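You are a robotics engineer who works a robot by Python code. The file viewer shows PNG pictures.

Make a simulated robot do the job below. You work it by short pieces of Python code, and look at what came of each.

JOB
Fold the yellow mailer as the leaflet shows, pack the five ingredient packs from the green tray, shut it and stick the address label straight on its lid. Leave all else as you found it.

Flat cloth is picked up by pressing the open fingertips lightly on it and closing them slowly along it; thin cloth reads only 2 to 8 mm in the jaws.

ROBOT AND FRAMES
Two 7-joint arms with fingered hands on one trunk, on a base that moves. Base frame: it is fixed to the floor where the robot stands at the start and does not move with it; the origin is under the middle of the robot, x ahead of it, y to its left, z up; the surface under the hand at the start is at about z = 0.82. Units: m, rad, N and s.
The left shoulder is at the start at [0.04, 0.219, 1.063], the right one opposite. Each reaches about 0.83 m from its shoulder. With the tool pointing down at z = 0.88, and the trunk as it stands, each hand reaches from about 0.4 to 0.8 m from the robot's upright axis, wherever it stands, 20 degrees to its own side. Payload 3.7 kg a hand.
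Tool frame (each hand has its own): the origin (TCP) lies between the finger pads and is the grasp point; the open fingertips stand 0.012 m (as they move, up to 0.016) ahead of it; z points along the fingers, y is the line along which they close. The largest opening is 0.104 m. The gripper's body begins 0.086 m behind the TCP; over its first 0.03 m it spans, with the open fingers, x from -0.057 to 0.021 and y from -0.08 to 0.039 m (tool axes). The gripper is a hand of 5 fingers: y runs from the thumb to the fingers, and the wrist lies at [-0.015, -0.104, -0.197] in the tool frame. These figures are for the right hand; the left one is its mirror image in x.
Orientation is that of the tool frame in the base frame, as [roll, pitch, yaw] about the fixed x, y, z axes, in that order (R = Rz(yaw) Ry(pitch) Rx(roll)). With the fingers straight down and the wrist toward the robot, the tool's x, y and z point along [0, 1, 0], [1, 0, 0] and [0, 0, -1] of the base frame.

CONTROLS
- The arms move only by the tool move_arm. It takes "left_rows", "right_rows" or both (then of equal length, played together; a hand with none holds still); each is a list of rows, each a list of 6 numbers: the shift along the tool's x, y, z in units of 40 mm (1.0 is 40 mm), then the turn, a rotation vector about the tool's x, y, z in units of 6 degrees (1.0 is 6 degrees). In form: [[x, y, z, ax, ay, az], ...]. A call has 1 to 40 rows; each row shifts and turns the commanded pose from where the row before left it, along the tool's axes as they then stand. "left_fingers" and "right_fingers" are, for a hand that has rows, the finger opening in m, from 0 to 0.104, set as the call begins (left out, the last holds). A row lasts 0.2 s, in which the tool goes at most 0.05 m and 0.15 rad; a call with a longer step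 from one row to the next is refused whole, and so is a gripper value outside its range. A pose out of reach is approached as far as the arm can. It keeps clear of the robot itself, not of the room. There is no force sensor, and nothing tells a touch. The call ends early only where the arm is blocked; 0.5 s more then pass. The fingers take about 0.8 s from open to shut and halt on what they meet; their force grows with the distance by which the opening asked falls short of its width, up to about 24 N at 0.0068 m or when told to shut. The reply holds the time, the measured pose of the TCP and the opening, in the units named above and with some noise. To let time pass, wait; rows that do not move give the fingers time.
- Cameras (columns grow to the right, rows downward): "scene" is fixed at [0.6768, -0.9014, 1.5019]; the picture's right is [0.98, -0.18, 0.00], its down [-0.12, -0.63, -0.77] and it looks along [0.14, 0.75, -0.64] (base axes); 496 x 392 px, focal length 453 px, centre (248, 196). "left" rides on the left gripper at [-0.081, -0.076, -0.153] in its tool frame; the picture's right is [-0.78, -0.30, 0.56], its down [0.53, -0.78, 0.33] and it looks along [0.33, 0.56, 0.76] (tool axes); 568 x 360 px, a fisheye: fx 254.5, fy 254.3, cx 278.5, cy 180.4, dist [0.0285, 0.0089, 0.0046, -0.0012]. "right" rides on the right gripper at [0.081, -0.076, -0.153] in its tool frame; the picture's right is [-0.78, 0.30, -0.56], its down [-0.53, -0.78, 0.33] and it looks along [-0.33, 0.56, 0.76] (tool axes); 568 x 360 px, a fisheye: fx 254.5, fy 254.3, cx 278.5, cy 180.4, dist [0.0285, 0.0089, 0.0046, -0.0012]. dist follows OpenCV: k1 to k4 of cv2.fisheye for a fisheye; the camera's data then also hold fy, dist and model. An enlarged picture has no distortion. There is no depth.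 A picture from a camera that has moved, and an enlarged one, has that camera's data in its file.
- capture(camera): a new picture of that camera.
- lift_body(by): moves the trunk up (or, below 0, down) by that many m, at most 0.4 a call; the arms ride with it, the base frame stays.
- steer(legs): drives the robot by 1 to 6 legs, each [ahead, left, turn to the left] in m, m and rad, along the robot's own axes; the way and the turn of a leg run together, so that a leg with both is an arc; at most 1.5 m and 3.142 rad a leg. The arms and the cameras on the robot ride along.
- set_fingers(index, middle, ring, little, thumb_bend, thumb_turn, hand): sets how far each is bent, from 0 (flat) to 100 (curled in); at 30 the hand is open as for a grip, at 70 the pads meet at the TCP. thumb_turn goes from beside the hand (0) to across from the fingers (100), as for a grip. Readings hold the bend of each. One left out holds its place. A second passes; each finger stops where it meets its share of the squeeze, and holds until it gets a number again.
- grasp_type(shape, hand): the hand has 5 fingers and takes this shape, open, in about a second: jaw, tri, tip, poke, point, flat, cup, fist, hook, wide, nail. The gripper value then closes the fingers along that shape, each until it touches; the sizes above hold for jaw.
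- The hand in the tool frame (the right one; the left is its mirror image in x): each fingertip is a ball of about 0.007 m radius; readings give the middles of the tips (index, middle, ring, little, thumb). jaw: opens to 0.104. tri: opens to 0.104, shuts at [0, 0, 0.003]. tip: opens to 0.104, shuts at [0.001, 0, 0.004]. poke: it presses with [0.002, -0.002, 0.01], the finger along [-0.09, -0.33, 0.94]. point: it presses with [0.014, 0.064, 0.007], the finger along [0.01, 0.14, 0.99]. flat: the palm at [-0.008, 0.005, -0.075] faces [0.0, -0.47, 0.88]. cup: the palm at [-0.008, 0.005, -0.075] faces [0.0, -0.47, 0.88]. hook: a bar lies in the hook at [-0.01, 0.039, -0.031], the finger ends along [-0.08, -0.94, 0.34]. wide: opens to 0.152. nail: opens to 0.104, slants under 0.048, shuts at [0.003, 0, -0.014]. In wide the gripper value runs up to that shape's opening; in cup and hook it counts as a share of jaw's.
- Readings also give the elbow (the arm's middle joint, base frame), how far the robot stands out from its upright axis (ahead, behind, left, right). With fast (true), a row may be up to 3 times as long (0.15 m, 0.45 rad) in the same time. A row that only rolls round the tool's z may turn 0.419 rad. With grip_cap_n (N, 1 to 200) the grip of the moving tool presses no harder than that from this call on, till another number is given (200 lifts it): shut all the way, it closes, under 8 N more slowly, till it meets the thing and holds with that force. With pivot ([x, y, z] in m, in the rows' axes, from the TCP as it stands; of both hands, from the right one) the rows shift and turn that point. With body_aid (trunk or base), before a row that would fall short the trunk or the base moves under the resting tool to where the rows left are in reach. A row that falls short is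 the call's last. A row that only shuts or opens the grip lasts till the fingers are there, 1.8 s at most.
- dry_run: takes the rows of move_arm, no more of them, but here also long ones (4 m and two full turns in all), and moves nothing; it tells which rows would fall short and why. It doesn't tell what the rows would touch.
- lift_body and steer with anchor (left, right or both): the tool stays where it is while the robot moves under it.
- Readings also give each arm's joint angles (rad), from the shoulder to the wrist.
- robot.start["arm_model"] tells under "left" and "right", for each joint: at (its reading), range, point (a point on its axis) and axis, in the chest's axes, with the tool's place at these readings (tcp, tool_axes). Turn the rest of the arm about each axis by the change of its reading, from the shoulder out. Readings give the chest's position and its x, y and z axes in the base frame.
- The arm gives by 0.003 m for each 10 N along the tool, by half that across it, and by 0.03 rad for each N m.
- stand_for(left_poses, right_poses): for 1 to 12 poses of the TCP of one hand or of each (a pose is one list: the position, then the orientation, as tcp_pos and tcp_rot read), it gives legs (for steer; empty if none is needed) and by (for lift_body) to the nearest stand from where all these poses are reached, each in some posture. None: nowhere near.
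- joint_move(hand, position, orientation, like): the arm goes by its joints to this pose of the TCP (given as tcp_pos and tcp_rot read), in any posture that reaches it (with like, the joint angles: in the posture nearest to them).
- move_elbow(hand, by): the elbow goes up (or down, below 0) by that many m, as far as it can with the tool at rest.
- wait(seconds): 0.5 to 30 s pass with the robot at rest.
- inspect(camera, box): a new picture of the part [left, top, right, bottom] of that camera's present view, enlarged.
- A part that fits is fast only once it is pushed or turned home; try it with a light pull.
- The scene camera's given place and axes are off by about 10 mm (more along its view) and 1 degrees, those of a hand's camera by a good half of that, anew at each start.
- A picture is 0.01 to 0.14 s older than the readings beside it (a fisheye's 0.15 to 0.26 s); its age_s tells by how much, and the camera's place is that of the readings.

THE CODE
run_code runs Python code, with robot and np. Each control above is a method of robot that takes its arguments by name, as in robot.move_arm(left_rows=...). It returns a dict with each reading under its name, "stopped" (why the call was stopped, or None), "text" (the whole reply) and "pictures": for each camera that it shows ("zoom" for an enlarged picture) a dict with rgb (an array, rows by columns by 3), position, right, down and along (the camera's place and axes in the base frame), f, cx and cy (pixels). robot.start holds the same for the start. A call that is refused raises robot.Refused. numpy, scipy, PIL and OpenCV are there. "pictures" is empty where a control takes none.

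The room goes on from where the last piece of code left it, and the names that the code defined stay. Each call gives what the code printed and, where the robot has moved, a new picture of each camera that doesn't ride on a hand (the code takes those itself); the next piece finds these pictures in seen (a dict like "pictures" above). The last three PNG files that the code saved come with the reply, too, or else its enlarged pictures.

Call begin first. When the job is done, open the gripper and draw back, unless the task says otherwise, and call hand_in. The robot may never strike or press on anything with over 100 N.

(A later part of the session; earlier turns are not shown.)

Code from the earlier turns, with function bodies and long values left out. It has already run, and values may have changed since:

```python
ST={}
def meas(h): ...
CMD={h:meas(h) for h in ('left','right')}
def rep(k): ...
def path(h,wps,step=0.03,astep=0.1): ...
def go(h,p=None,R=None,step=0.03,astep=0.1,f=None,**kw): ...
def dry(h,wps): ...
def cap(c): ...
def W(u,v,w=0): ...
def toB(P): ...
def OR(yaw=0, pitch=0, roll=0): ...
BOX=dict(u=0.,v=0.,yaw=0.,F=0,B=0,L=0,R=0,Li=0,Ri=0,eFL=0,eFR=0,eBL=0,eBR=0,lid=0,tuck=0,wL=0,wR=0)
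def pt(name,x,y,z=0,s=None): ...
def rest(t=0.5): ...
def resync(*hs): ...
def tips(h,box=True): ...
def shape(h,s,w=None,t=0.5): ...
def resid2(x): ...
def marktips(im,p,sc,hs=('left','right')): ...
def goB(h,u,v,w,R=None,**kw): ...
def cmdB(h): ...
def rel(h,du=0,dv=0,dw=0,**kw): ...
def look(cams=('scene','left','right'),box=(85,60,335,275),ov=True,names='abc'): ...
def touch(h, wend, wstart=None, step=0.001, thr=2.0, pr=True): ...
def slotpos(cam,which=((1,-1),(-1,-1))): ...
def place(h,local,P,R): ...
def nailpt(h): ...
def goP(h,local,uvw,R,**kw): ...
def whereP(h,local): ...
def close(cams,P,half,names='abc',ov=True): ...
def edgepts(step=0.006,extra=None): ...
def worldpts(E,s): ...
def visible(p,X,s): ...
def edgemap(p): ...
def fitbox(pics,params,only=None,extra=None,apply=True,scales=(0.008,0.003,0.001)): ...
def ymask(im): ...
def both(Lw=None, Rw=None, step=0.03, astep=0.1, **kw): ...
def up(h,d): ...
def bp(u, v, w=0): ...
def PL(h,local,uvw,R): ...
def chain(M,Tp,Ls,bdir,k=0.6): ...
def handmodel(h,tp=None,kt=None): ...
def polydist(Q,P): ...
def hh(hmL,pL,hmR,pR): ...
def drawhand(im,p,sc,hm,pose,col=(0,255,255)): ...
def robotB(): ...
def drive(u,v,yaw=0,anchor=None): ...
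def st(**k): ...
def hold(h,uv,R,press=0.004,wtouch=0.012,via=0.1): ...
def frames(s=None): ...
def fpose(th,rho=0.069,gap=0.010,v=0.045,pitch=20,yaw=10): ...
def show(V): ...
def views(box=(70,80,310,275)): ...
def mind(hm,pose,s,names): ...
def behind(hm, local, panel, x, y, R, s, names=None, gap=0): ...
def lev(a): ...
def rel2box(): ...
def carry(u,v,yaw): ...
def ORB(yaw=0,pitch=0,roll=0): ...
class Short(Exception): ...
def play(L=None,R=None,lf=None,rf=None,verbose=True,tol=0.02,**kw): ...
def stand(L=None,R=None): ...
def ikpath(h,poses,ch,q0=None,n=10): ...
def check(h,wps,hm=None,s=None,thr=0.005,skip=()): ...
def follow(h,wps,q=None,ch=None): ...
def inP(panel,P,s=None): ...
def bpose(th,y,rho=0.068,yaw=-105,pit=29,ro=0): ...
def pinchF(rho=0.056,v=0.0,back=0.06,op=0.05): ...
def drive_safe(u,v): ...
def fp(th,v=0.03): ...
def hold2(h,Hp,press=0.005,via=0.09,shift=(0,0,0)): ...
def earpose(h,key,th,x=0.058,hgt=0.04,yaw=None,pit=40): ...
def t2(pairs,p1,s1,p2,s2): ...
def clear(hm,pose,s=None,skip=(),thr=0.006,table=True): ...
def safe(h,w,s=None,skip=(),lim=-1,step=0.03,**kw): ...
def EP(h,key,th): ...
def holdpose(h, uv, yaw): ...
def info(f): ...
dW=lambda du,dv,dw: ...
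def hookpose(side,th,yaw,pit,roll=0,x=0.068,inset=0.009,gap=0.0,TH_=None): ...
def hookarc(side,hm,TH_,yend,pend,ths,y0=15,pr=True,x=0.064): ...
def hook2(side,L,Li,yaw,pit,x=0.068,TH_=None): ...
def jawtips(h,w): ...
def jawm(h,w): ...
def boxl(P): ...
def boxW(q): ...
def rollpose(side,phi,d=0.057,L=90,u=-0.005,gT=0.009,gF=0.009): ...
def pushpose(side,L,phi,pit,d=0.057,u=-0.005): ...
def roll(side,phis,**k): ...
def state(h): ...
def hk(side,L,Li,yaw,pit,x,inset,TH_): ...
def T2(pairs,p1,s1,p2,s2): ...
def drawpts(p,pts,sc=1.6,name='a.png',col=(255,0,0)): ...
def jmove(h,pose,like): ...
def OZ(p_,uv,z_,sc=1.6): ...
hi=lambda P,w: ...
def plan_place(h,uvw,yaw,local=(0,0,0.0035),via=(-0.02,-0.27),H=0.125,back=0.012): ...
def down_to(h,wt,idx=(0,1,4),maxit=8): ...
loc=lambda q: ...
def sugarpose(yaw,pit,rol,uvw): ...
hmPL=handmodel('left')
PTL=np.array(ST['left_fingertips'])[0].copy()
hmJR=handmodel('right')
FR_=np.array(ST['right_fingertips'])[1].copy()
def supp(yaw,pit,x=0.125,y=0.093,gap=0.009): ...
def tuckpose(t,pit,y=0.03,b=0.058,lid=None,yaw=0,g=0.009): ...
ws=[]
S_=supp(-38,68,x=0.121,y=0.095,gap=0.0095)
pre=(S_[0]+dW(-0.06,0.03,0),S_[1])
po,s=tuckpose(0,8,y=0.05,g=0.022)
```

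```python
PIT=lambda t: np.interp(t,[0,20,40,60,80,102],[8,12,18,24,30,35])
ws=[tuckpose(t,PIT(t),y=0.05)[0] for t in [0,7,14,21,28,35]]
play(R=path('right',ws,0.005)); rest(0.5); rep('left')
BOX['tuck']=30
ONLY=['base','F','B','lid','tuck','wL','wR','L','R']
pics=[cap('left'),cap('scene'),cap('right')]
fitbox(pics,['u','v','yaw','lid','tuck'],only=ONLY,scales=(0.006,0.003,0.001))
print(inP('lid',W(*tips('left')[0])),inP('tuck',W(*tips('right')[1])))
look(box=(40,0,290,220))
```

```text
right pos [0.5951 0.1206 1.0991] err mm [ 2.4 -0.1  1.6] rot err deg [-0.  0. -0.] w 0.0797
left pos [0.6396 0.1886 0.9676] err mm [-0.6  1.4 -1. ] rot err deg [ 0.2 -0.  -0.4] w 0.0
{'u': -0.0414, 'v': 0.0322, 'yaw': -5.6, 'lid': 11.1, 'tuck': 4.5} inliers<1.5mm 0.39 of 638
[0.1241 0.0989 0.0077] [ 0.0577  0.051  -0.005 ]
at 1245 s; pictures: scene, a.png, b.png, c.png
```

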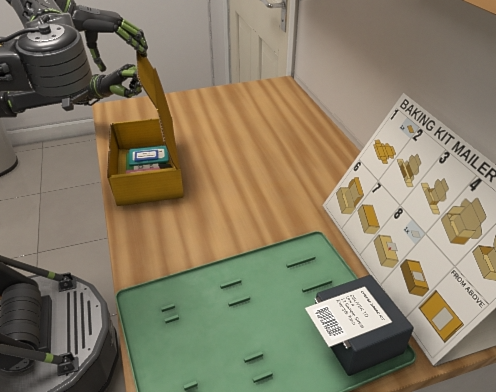

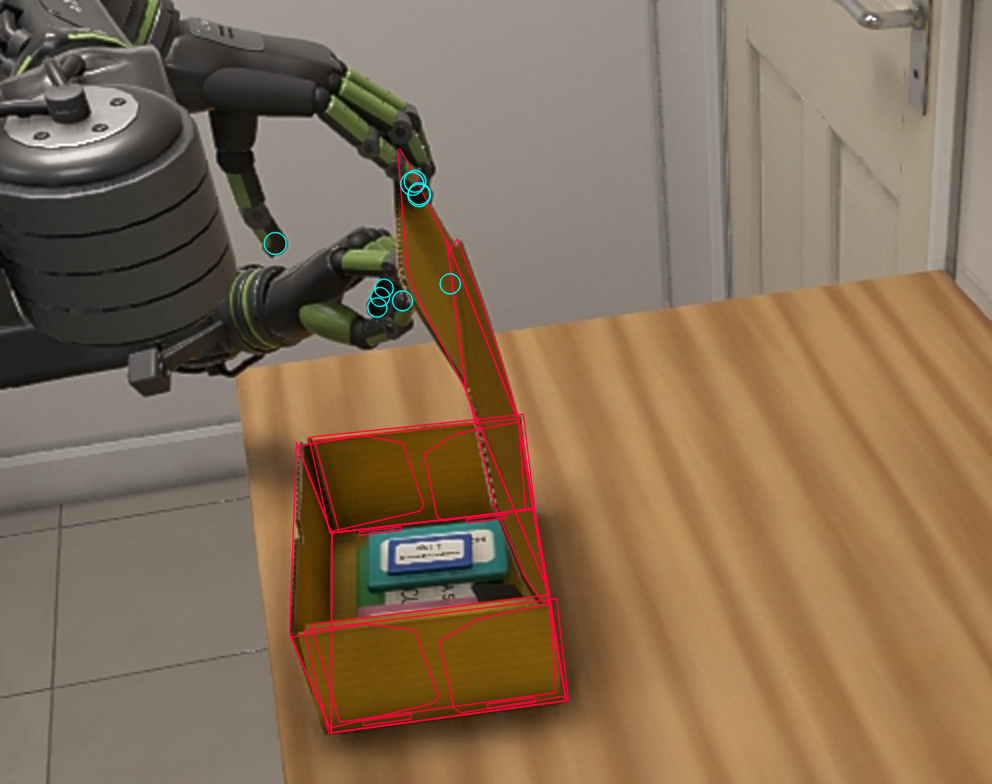

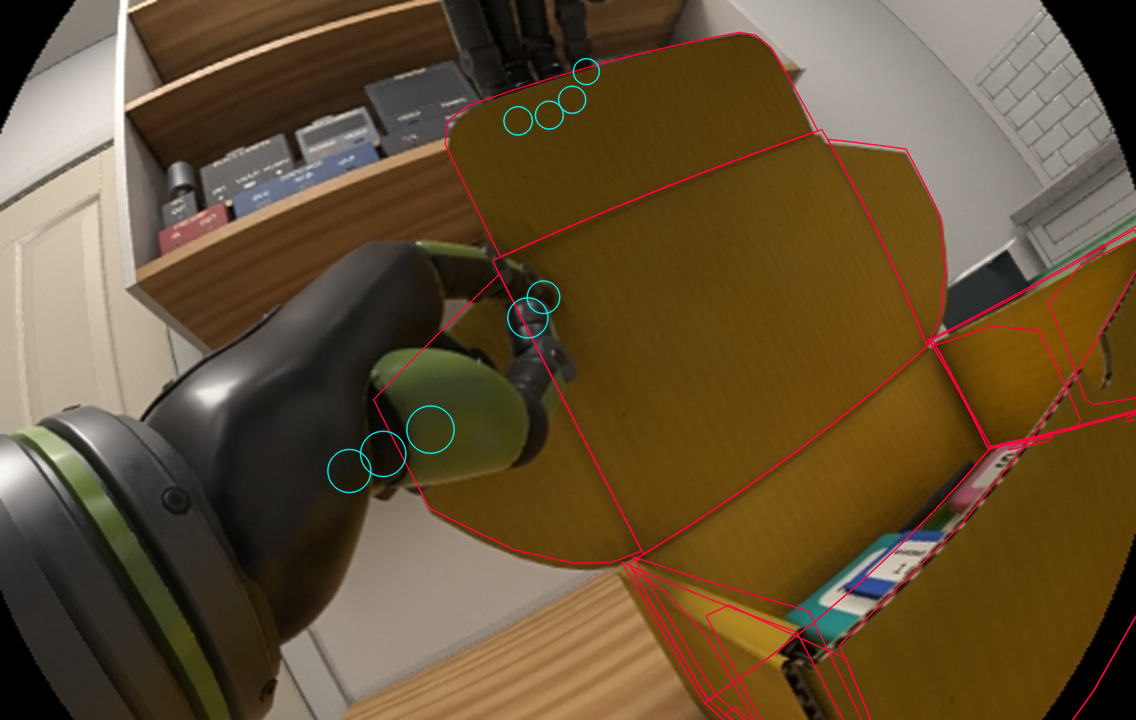

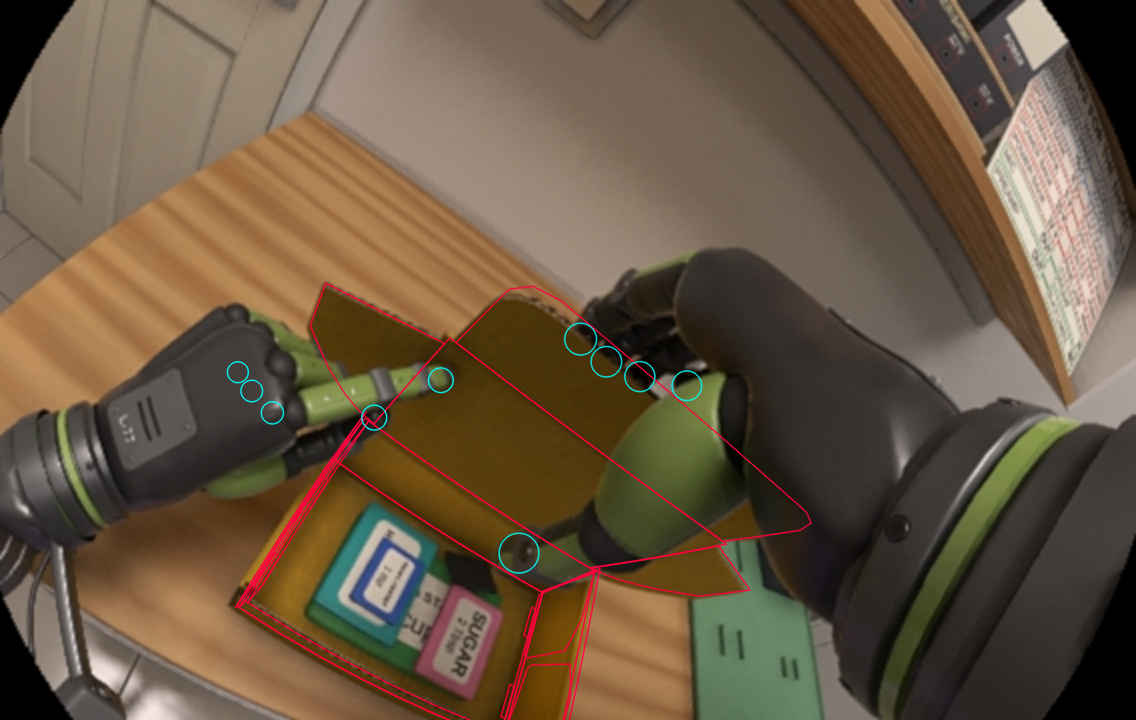

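```python
p,R=CMD['right']
play(R=path('right',[(p+dW(0.03,0,0.008),OR(-3,12,0)),(p+dW(0.07,0,0.014),OR(-5,8,0))],0.008)); rest(0.7)
BOX.update(lid=0,tuck=0)
pics=[cap('left'),cap('scene'),cap('right')]
fitbox(pics,['u','v','yaw','lid','tuck'],only=ONLY,scales=(0.004,0.002,0.001))
print(inP('lid',W(*tips('left')[0])),inP('tuck',W(*tips('right')[1])))
S_=supp(-33,70,x=0.138,y=0.07,gap=0.009)
print([clear(hmPL,S_,st(tuck=t),thr=0.006) for t in (0,55)])
look(box=(40,0,290,220),cams=('scene','left'))
```

```text
right pos [0.664  0.1285 1.1124] err mm [ 1.7 -0.   0.9] rot err deg [ 0.2 -0.1  0. ] w 0.0787
{'u': -0.0416, 'v': 0.0329, 'yaw': -5.4, 'lid': 2.8, 'tuck': -4.3} inliers<1.5mm 0.34 of 598
[0.1237 0.0999 0.0249] [ 0.0602  0.0523 -0.0355]
[{'index3-lid': 2.0}, {'index3-lid': 2.0}]
at 1248 s; pictures: scene, a.png, b.png
```

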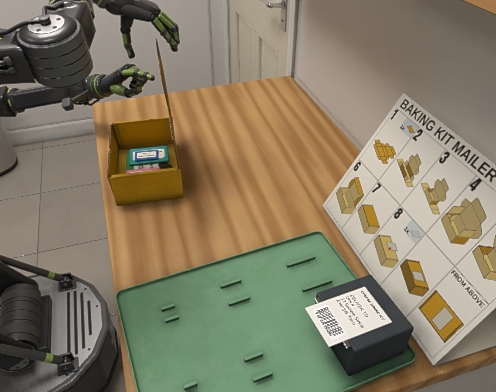

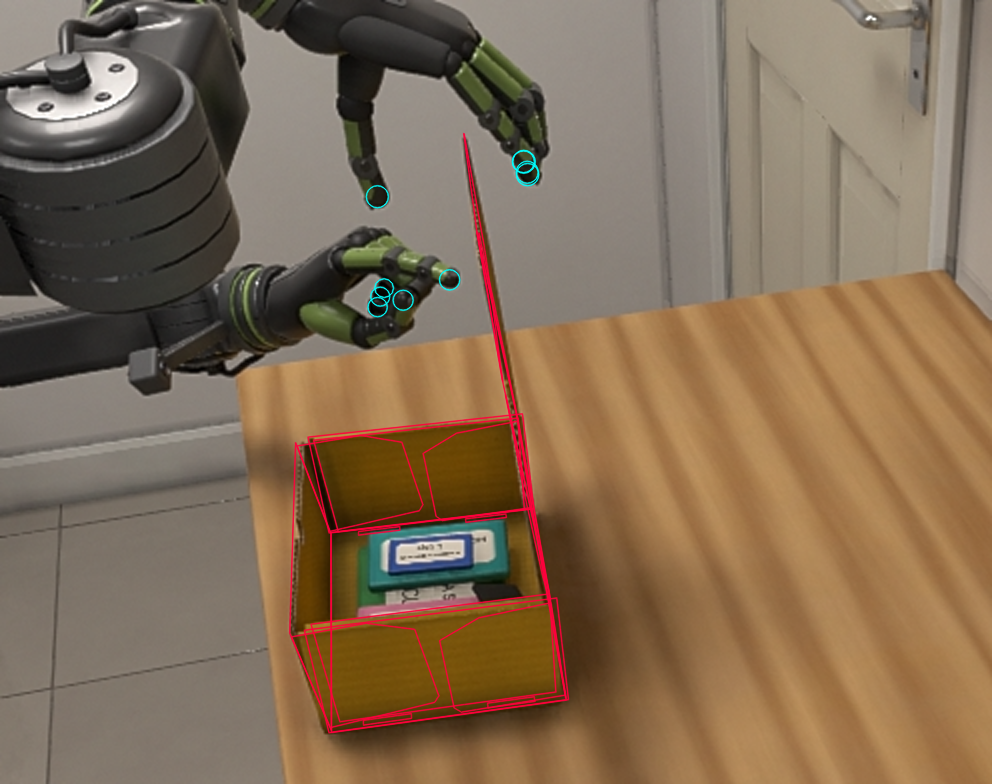

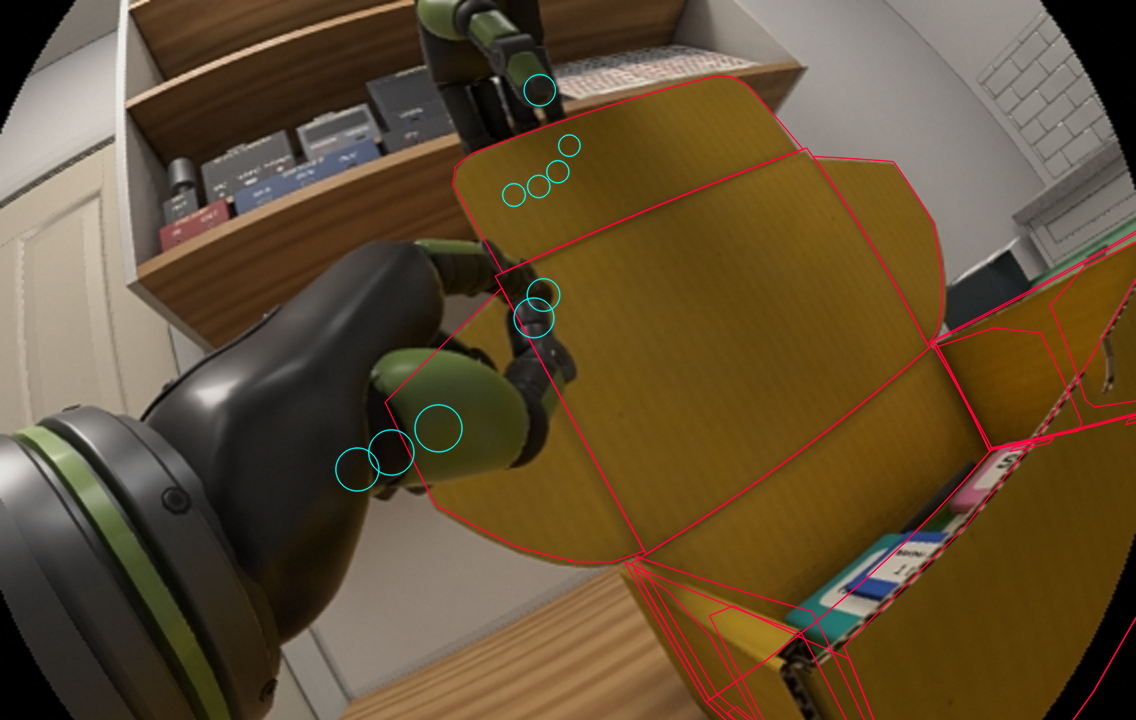

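```python
BOX.update(lid=1.8,tuck=-1)
IR_=np.array(ST['right_fingertips'])[0].copy()
def tuckpose(t,pit,y=0.07,b=0.063,lid=None,yaw=12,g=0.009):
    s=st(tuck=t) if lid is None else st(tuck=t,lid=lid)
    return place('right',IR_,pt('tuck',b,y,-g,s),ORB(yaw,pit,0)),s
S_=supp(-33,70,x=0.138,y=0.07,gap=0.0085)
for yaw in (-10,0,12):
    print(yaw,[(t,clear(hmJR,*tuckpose(t,PIT(t),yaw=yaw),thr=0.002),hh(hmPL,S_,hmJR,tuckpose(t,PIT(t),yaw=yaw)[0])[0]) for t in (0,30,55)])
```

```text
-10 [(0, {'ring3-tuck': -5.6, 'ring2-tuck': 1.3, 'middle3-tuck': -2.6, 'little3-tuck': -0.3, 'index3-tuck': 0.1}, 58), (30, {'middle3-tuck': -2.3, 'ring3-tuck': -3.0, 'index3-tuck': 0.3}, 52), (55, {'middle3-tuck': -1.5, 'ring3-tuck': -0.1, 'index3-tuck': 0.3}, 37)]
0 [(0, {'middle3-tuck': 0.3, 'ring3-tuck': 0.1, 'index3-tuck': 0.1, 'little3-tuck': 1.6}, 62), (30, {'middle3-tuck': 0.2, 'ring3-tuck': 1.8, 'index3-tuck': 0.2}, 52), (55, {'middle3-tuck': 0.1, 'index3-tuck': 0.3}, 37)]
12 [(0, {'index3-tuck': 0.0}, 62), (30, {'index3-tuck': 0.2}, 52), (55, {'middle3-tuck': 1.9, 'index3-tuck': 0.3}, 37)]
at 1248 s; pictures: none, as the robot has not moved
```

```python
safe('left',[(S_[0]+dW(-0.012,0,0),S_[1]),S_],step=0.008)
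safe('right',[tuckpose(0,8,g=0.02)[0]],step=0.01)
def fitlid(params=('u','v','yaw','lid','tuck'),sc=(0.005,0.002,0.001)):
    pics=[cap('left'),cap('scene'),cap('right')]
    fitbox(pics,list(params),only=ONLY,scales=sc)
B0=dict(BOX)
ws=[tuckpose(t,PIT(t))[0] for t in [0,7,14,21,28,35]]
play(R=path('right',ws,0.005)); rest(0.5); rep('left')
BOX.update(tuck=20,lid=6)
fitlid()
print(inP('lid',W(*tips('left')[0])),inP('tuck',W(*tips('right')[0])))
look(box=(40,0,290,220),cams=('scene','left'))
```

```text
near: {'index3-lid': 1.4}
left pos [0.6587 0.1598 0.9842] err mm [-1.5  0.  -0. ] rot err deg [0.3 0.2 0.1] w 0.0958
right pos [0.6504 0.119  1.1172] err mm [ 0.1 -0.7  1.1] rot err deg [ 0.1 -0.   0. ] w 0.0787
right pos [0.6055 0.1183 1.1019] err mm [ 2.6 -0.7  2. ] rot err deg [-0.2  0.  -0. ] w 0.0796
left pos [0.6573 0.1583 0.984 ] err mm [-2.9 -1.5 -0.2] rot err deg [ 0.4 -0.4 -0.2] w 0.0
{'u': -0.0241, 'v': 0.0298, 'yaw': -9.0, 'lid': 11.5, 'tuck': 14.5} inliers<1.5mm 0.35 of 629
[0.1444 0.073  0.0091] [ 0.0665  0.0711 -0.0035]
at 1255 s; pictures: scene, a.png, b.png
```

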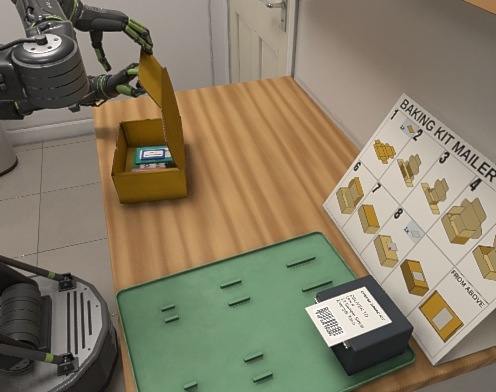

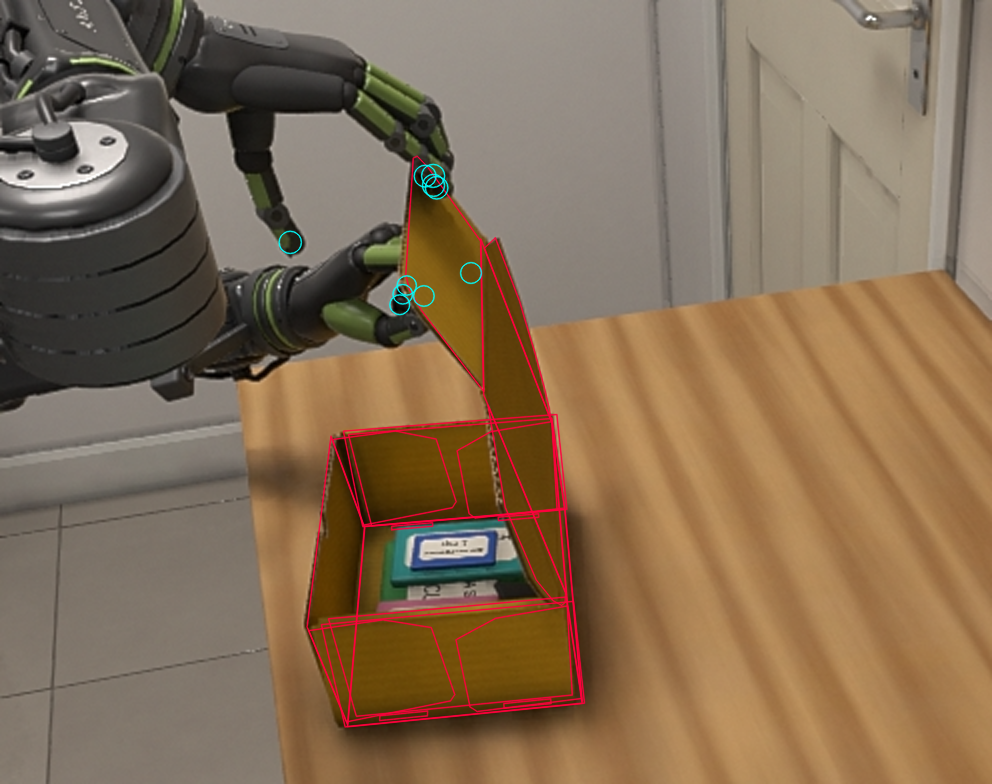

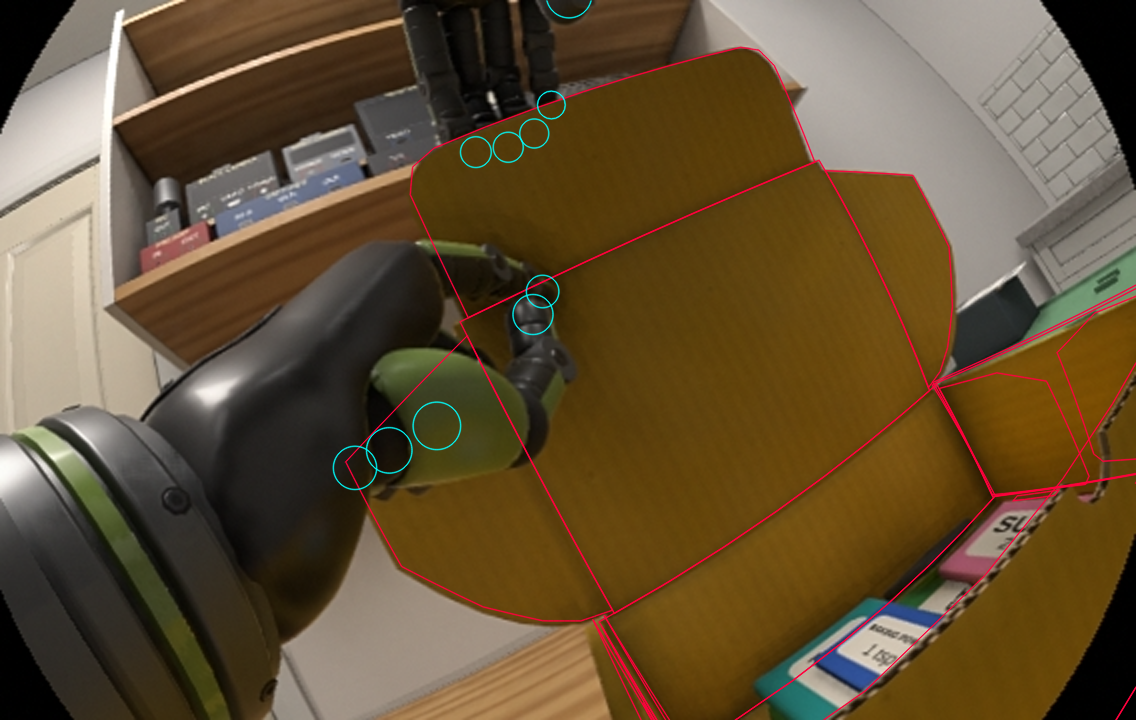

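```python
BOX['tuck']=19
q=inP('tuck',W(*tips('right')[0])); print(q)
yw=12+B0['yaw']-BOX['yaw']
ws=[tuckpose(t,PIT(t+12),y=np.interp(t,[19,50],[0.071,0.078]),b=np.interp(t,[19,50],[0.0665,0.063]),yaw=np.interp(t,[19,50],[yw,10]))[0] for t in [25,31,37,43,50]]
print([hh(hmPL,meas('left'),hmJR,po)[0] for po in ws])
play(R=path('right',ws,0.005)); rest(0.5); rep('left')
BOX.update(tuck=48)
fitlid()
print(inP('lid',W(*tips('left')[0])),inP('tuck',W(*tips('right')[0])))
look(box=(40,0,290,220),cams=('scene','left'))
```

```text
[ 0.0661  0.0711 -0.0088]
[48, 43, 38, 33, 28]
right pos [0.5836 0.1283 1.0729] err mm [ 3.  -2.2  1.6] rot err deg [ 0.1 -0.1 -0.4] w 0.0792
left pos [0.6574 0.1601 0.9831] err mm [-2.8  0.3 -1.1] rot err deg [ 0.2 -0.2 -0.1] w 0.0962
{'u': -0.0196, 'v': 0.0309, 'yaw': -9.7, 'lid': 11.8, 'tuck': 49.7} inliers<1.5mm 0.35 of 648
[0.1449 0.0736 0.0134] [ 0.0664  0.0737 -0.0098]
at 1258 s; pictures: scene, a.png, b.png
```

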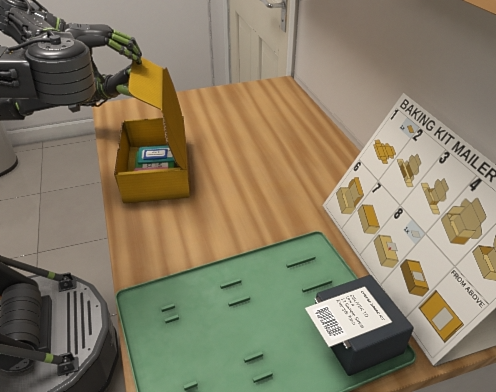

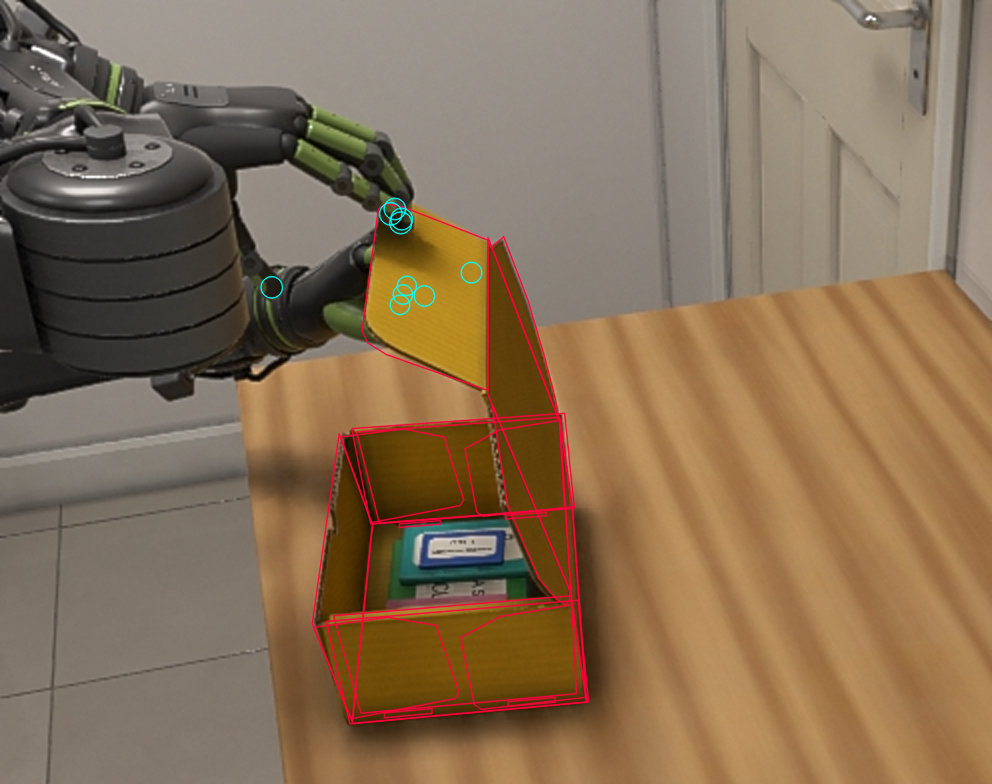

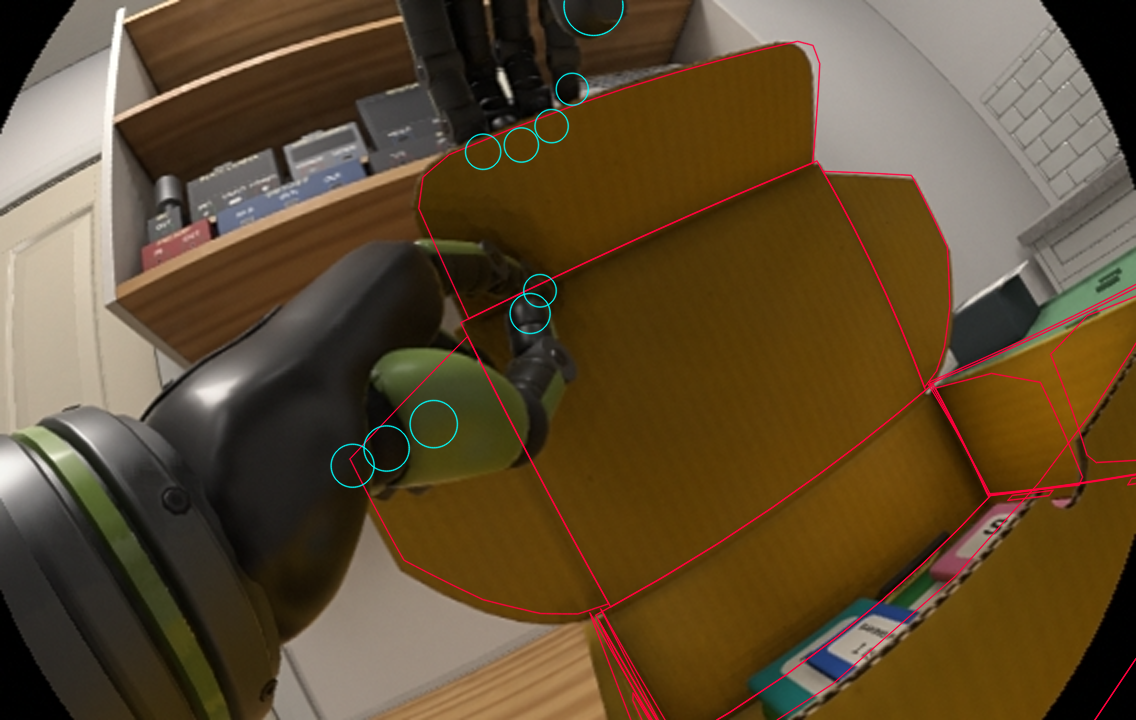

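```python
Bs=dict(BOX)
res=[]
for lid in (10,):
  for yaw in (-45,-38):
    for pit in (68,76):
      for x in (0.118,0.11,0.10):
        s=st(lid=lid,tuck=101)
        S_=place('left',PTL,pt('lid',x,0.096,0.009,s),ORB(yaw,pit,0)); c=clear(hmPL,S_,s,thr=0.02); c.pop('index3-lid',0); c.pop('index3-wL',0); c.pop('index2-lid',0); c.pop('index2-wL',0)
        k=min(c,key=c.get) if c else None
        print(lid,yaw,pit,x,k,c.get(k),min(hh(hmPL,S_,hmJR,tuckpose(t,35,y=0.06,b=0.062,lid=lid,yaw=10)[0])[0] for t in (70,100)),dry('left',[S_])[:100].split('\n')[0])
```

```text
10 -45 68 0.118 index2-tuck 11.5 54 every row is in reach
10 -45 68 0.11 little1-wL 11.6 58 every row is in reach
10 -45 68 0.1 little1-wL 11.6 62 every row is in reach
10 -45 76 0.118 little1-wL 10.1 55 every row is in reach
10 -45 76 0.11 little1-wL 10.1 58 every row is in reach
10 -45 76 0.1 little1-wL 10.1 63 every row is in reach
10 -38 68 0.118 index2-tuck 9.5 52 every row is in reach
10 -38 68 0.11 index1-tuck 15.7 55 every row is in reach
10 -38 68 0.1 None None 60 every row is in reach
10 -38 76 0.118 index2-tuck 12.9 53 every row is in reach
10 -38 76 0.11 ring1-wL 19.1 56 every row is in reach
10 -38 76 0.1 ring1-wL 19.1 61 every row is in reach
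at 1258 s; pictures: scene
```

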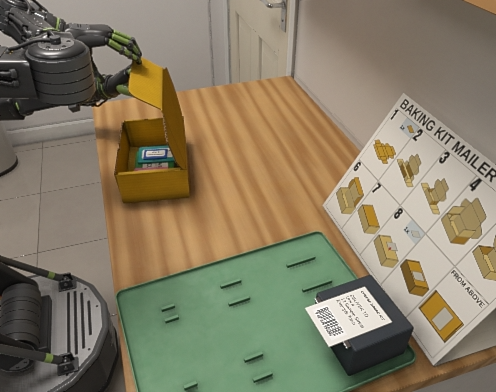

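```python
S_=place('left',PTL,pt('lid',0.12,0.085,0.0095),ORB(-38,74,0))
print(clear(hmPL,S_,st(tuck=100),thr=0.012))
play(L=path('left',[(S_[0]+dW(-0.003,0,0.012),CMD['left'][1]),S_],0.005))
fitlid(); print(inP('lid',W(*tips('left')[0])),inP('tuck',W(*tips('right')[0])))
ws=[tuckpose(t,np.interp(t,[50,100],[24,38]),y=0.075,b=np.interp(t,[50,100],[0.066,0.063]),yaw=10)[0] for t in [57,64,71,78,85,92]]
print([hh(hmPL,meas('left'),hmJR,po)[0] for po in ws])
play(R=path('right',ws,0.005)); rest(0.5); rep('left')
BOX.update(tuck=90)
fitlid()
print(inP('lid',W(*tips('left')[0])),inP('tuck',W(*tips('right')[0])))
look(box=(40,0,290,220),cams=('scene','left'))
```

```text
{'index2-lid': 11.6, 'index3-lid': 2.5, 'index1-tuck': 4.6, 'index2-tuck': 5.3}
left pos [0.6727 0.1705 0.9611] err mm [-2.4 -0.3  1. ] rot err deg [ 0.1 -0.4 -0. ] w 0.0962
{'u': -0.017, 'v': 0.0316, 'yaw': -9.0, 'lid': 11.3, 'tuck': 51.2} inliers<1.5mm 0.40 of 662
[0.1221 0.0849 0.0141] [ 0.0697  0.0741 -0.0081]
[55, 50, 45, 41, 36, 32]
right pos [0.5821 0.131  1.0203] err mm [ 1.6 -0.1  1.3] rot err deg [-0.  -0.3  0.3] w 0.0793
left pos [0.6747 0.1698 0.9601] err mm [-0.4 -1.   0. ] rot err deg [0.2 0.1 0. ] w 0.0962
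{'u': -0.0164, 'v': 0.0324, 'yaw': -8.9, 'lid': 12.3, 'tuck': 91.3} inliers<1.5mm 0.39 of 633
[0.123  0.0833 0.01  ] [ 0.0599  0.0742 -0.0109]
at 1264 s; pictures: scene, a.png, b.png
```

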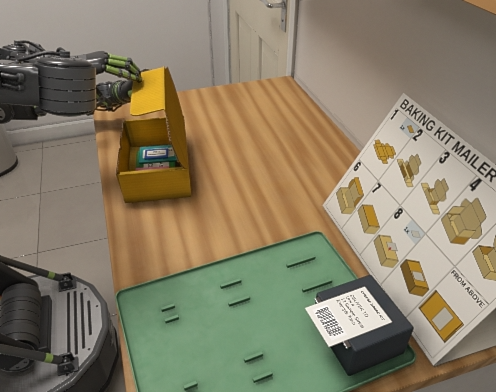

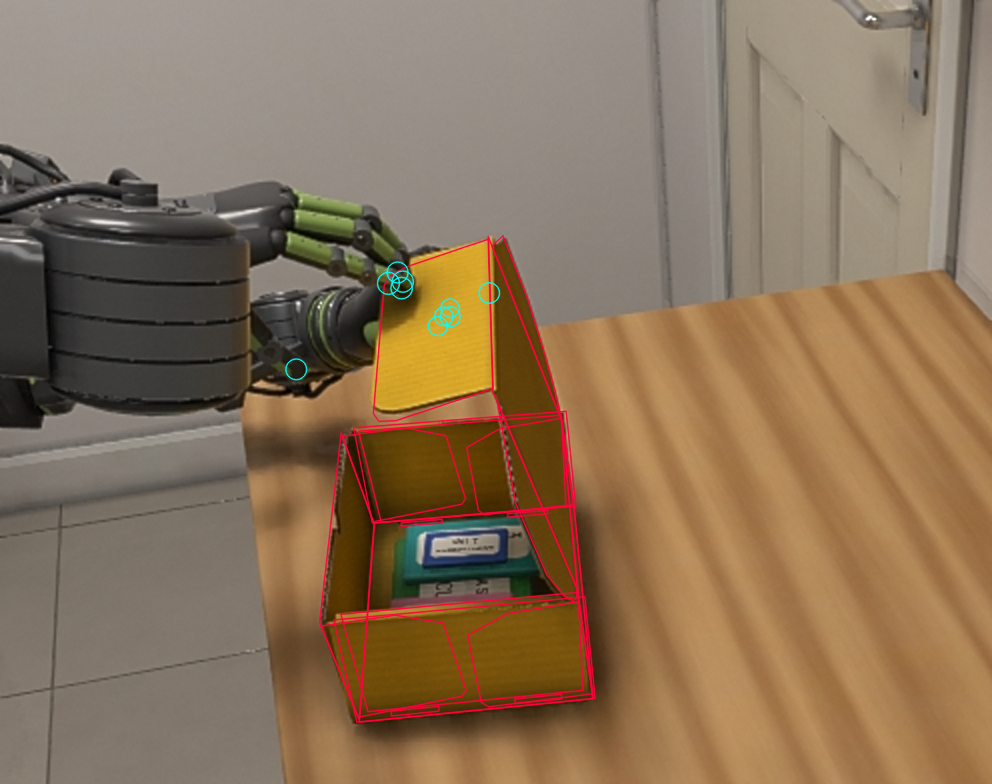

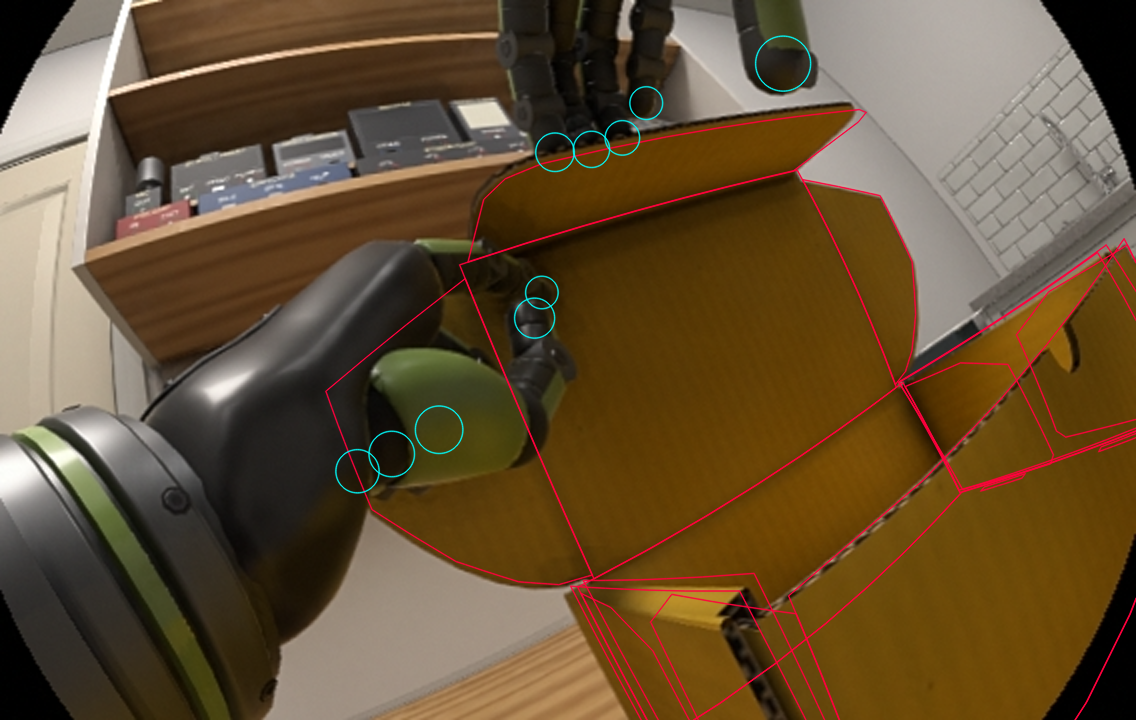

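```python
import inspect as _ins
print(BOX)
for h in ('left','right'):
    print(h,tips(h))
```

```text
{'u': np.float64(-0.016413479383089735), 'v': np.float64(0.032368625366937014), 'yaw': np.float64(-8.905469738693029), 'F': 82.5, 'B': 91.8, 'L': 90, 'R': 90, 'Li': 180, 'Ri': 180, 'eFL': 90, 'eFR': 90, 'eBL': 90, 'eBR': 90, 'lid': np.float64(12.325240680385406), 'tuck': np.float64(91.34290436531944), 'wL': 0, 'wR': 0, 'tilt': 0, 'w': 0, 'roll': 0}
left [[ 0.0303  0.1094  0.1988]
 [-0.0019  0.1788  0.1464]
 [ 0.0047  0.1936  0.1462]
 [ 0.011   0.2048  0.1466]
 [ 0.0038  0.1318  0.1748]]
right [[-0.028   0.1093  0.222 ]
 [-0.0267  0.0921  0.223 ]
 [-0.029   0.0764  0.2258]
 [-0.0376  0.06    0.2375]
 [-0.105   0.1017  0.1671]]
at 1264 s; pictures: none, as the robot has not moved
```

```python
P0=look(('scene','left','right'),box=(40,0,290,220),ov=False)
```

```text
at 1264 s; pictures: a.png, b.png, c.png
```

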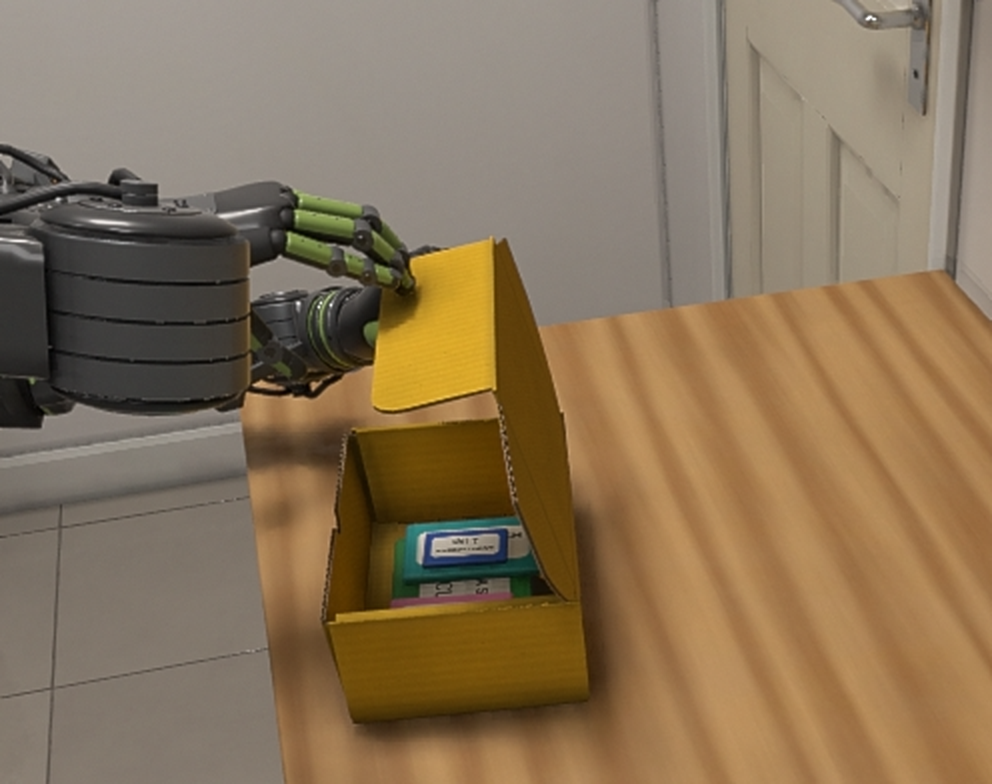

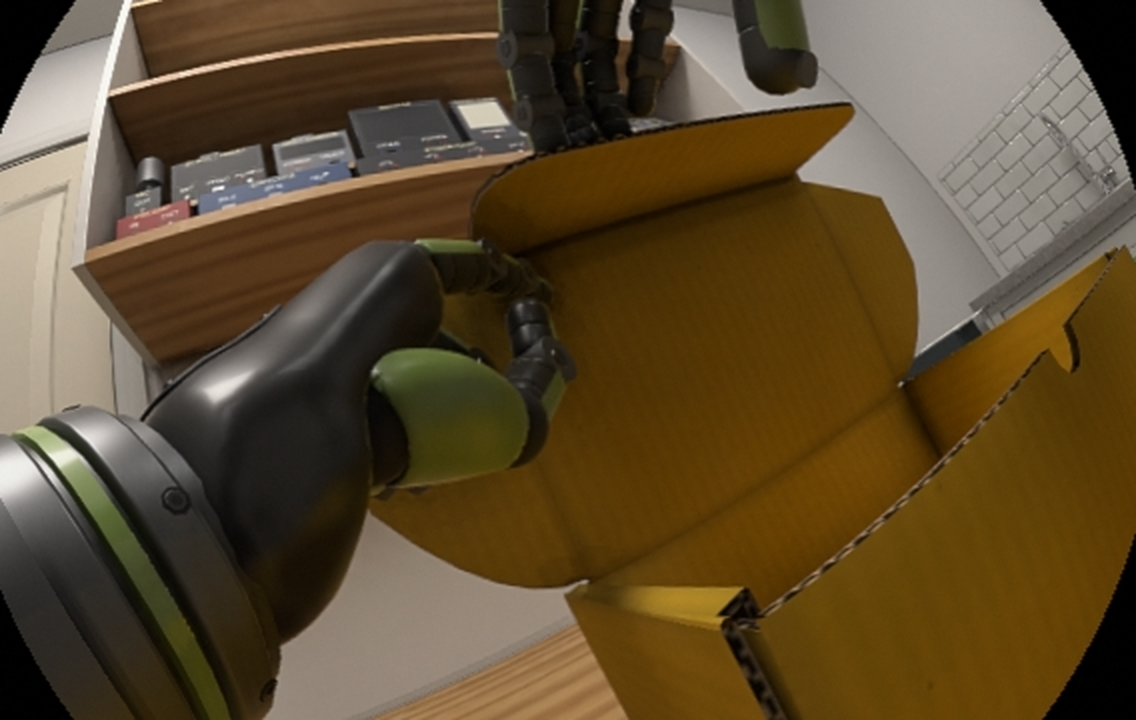

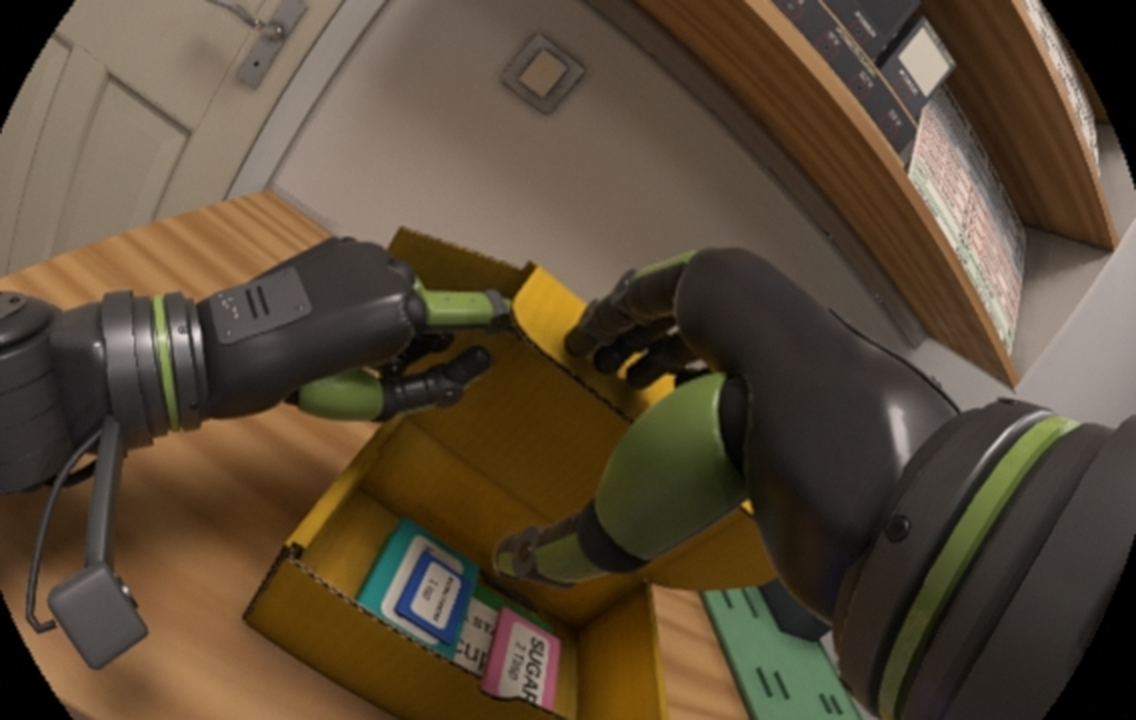

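```python
print(ONLY); print(PTL,IR_,FR_)
print(state('right'),state('left'))
```

```text
['base', 'F', 'B', 'lid', 'tuck', 'wL', 'wR', 'L', 'R']
[-0.0146  0.0617  0.0008] [0.0061 0.0469 0.0041] [-0.011   0.0472  0.0044]
w 0.0804 err [ 1.3 -0.3  1.5] thumb [-0.0982  0.0548  0.1671] mid [-0.0194  0.0574  0.223 ]
w 0.0962 err [-0.4 -1.   0. ] thumb [0.0046 0.1014 0.1748] mid [-0.0083  0.1469  0.1464]
None None
at 1264 s; pictures: none, as the robot has not moved
```

```python
for t in (95,98):
    p,s=tuckpose(t,36,y=0.075,b=0.063,yaw=10)
    print(t,hh(hmPL,CMD['left'],hmJR,p))
    go('right',*p,step=0.003,verbose=False)
rest(0.5); fitlid()
s0=dict(BOX)
for t in (90,80,70,60,50):
    p,s=tuckpose(t,36,y=0.075,b=0.063,yaw=10)
    go('right',*p,step=0.006,verbose=False)
rest(0.5)
BOX['tuck']=62; BOX['lid']=8
fitlid(sc=(0.01,0.005,0.002,0.001))
P0=look(('scene','left','right'),box=(40,0,290,220),ov=True)
```

```text
95 (33, 'index1', 'index3')
98 (31, 'index1', 'index3')
{'u': -0.0168, 'v': 0.0333, 'yaw': -8.8, 'lid': 12.8, 'tuck': 98.3} inliers<1.5mm 0.38 of 637
{'u': -0.0163, 'v': 0.0322, 'yaw': -9.0, 'lid': 0.9, 'tuck': 72.4} inliers<1.5mm 0.36 of 646
at 1271 s; pictures: scene, a.png, b.png, c.png
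```

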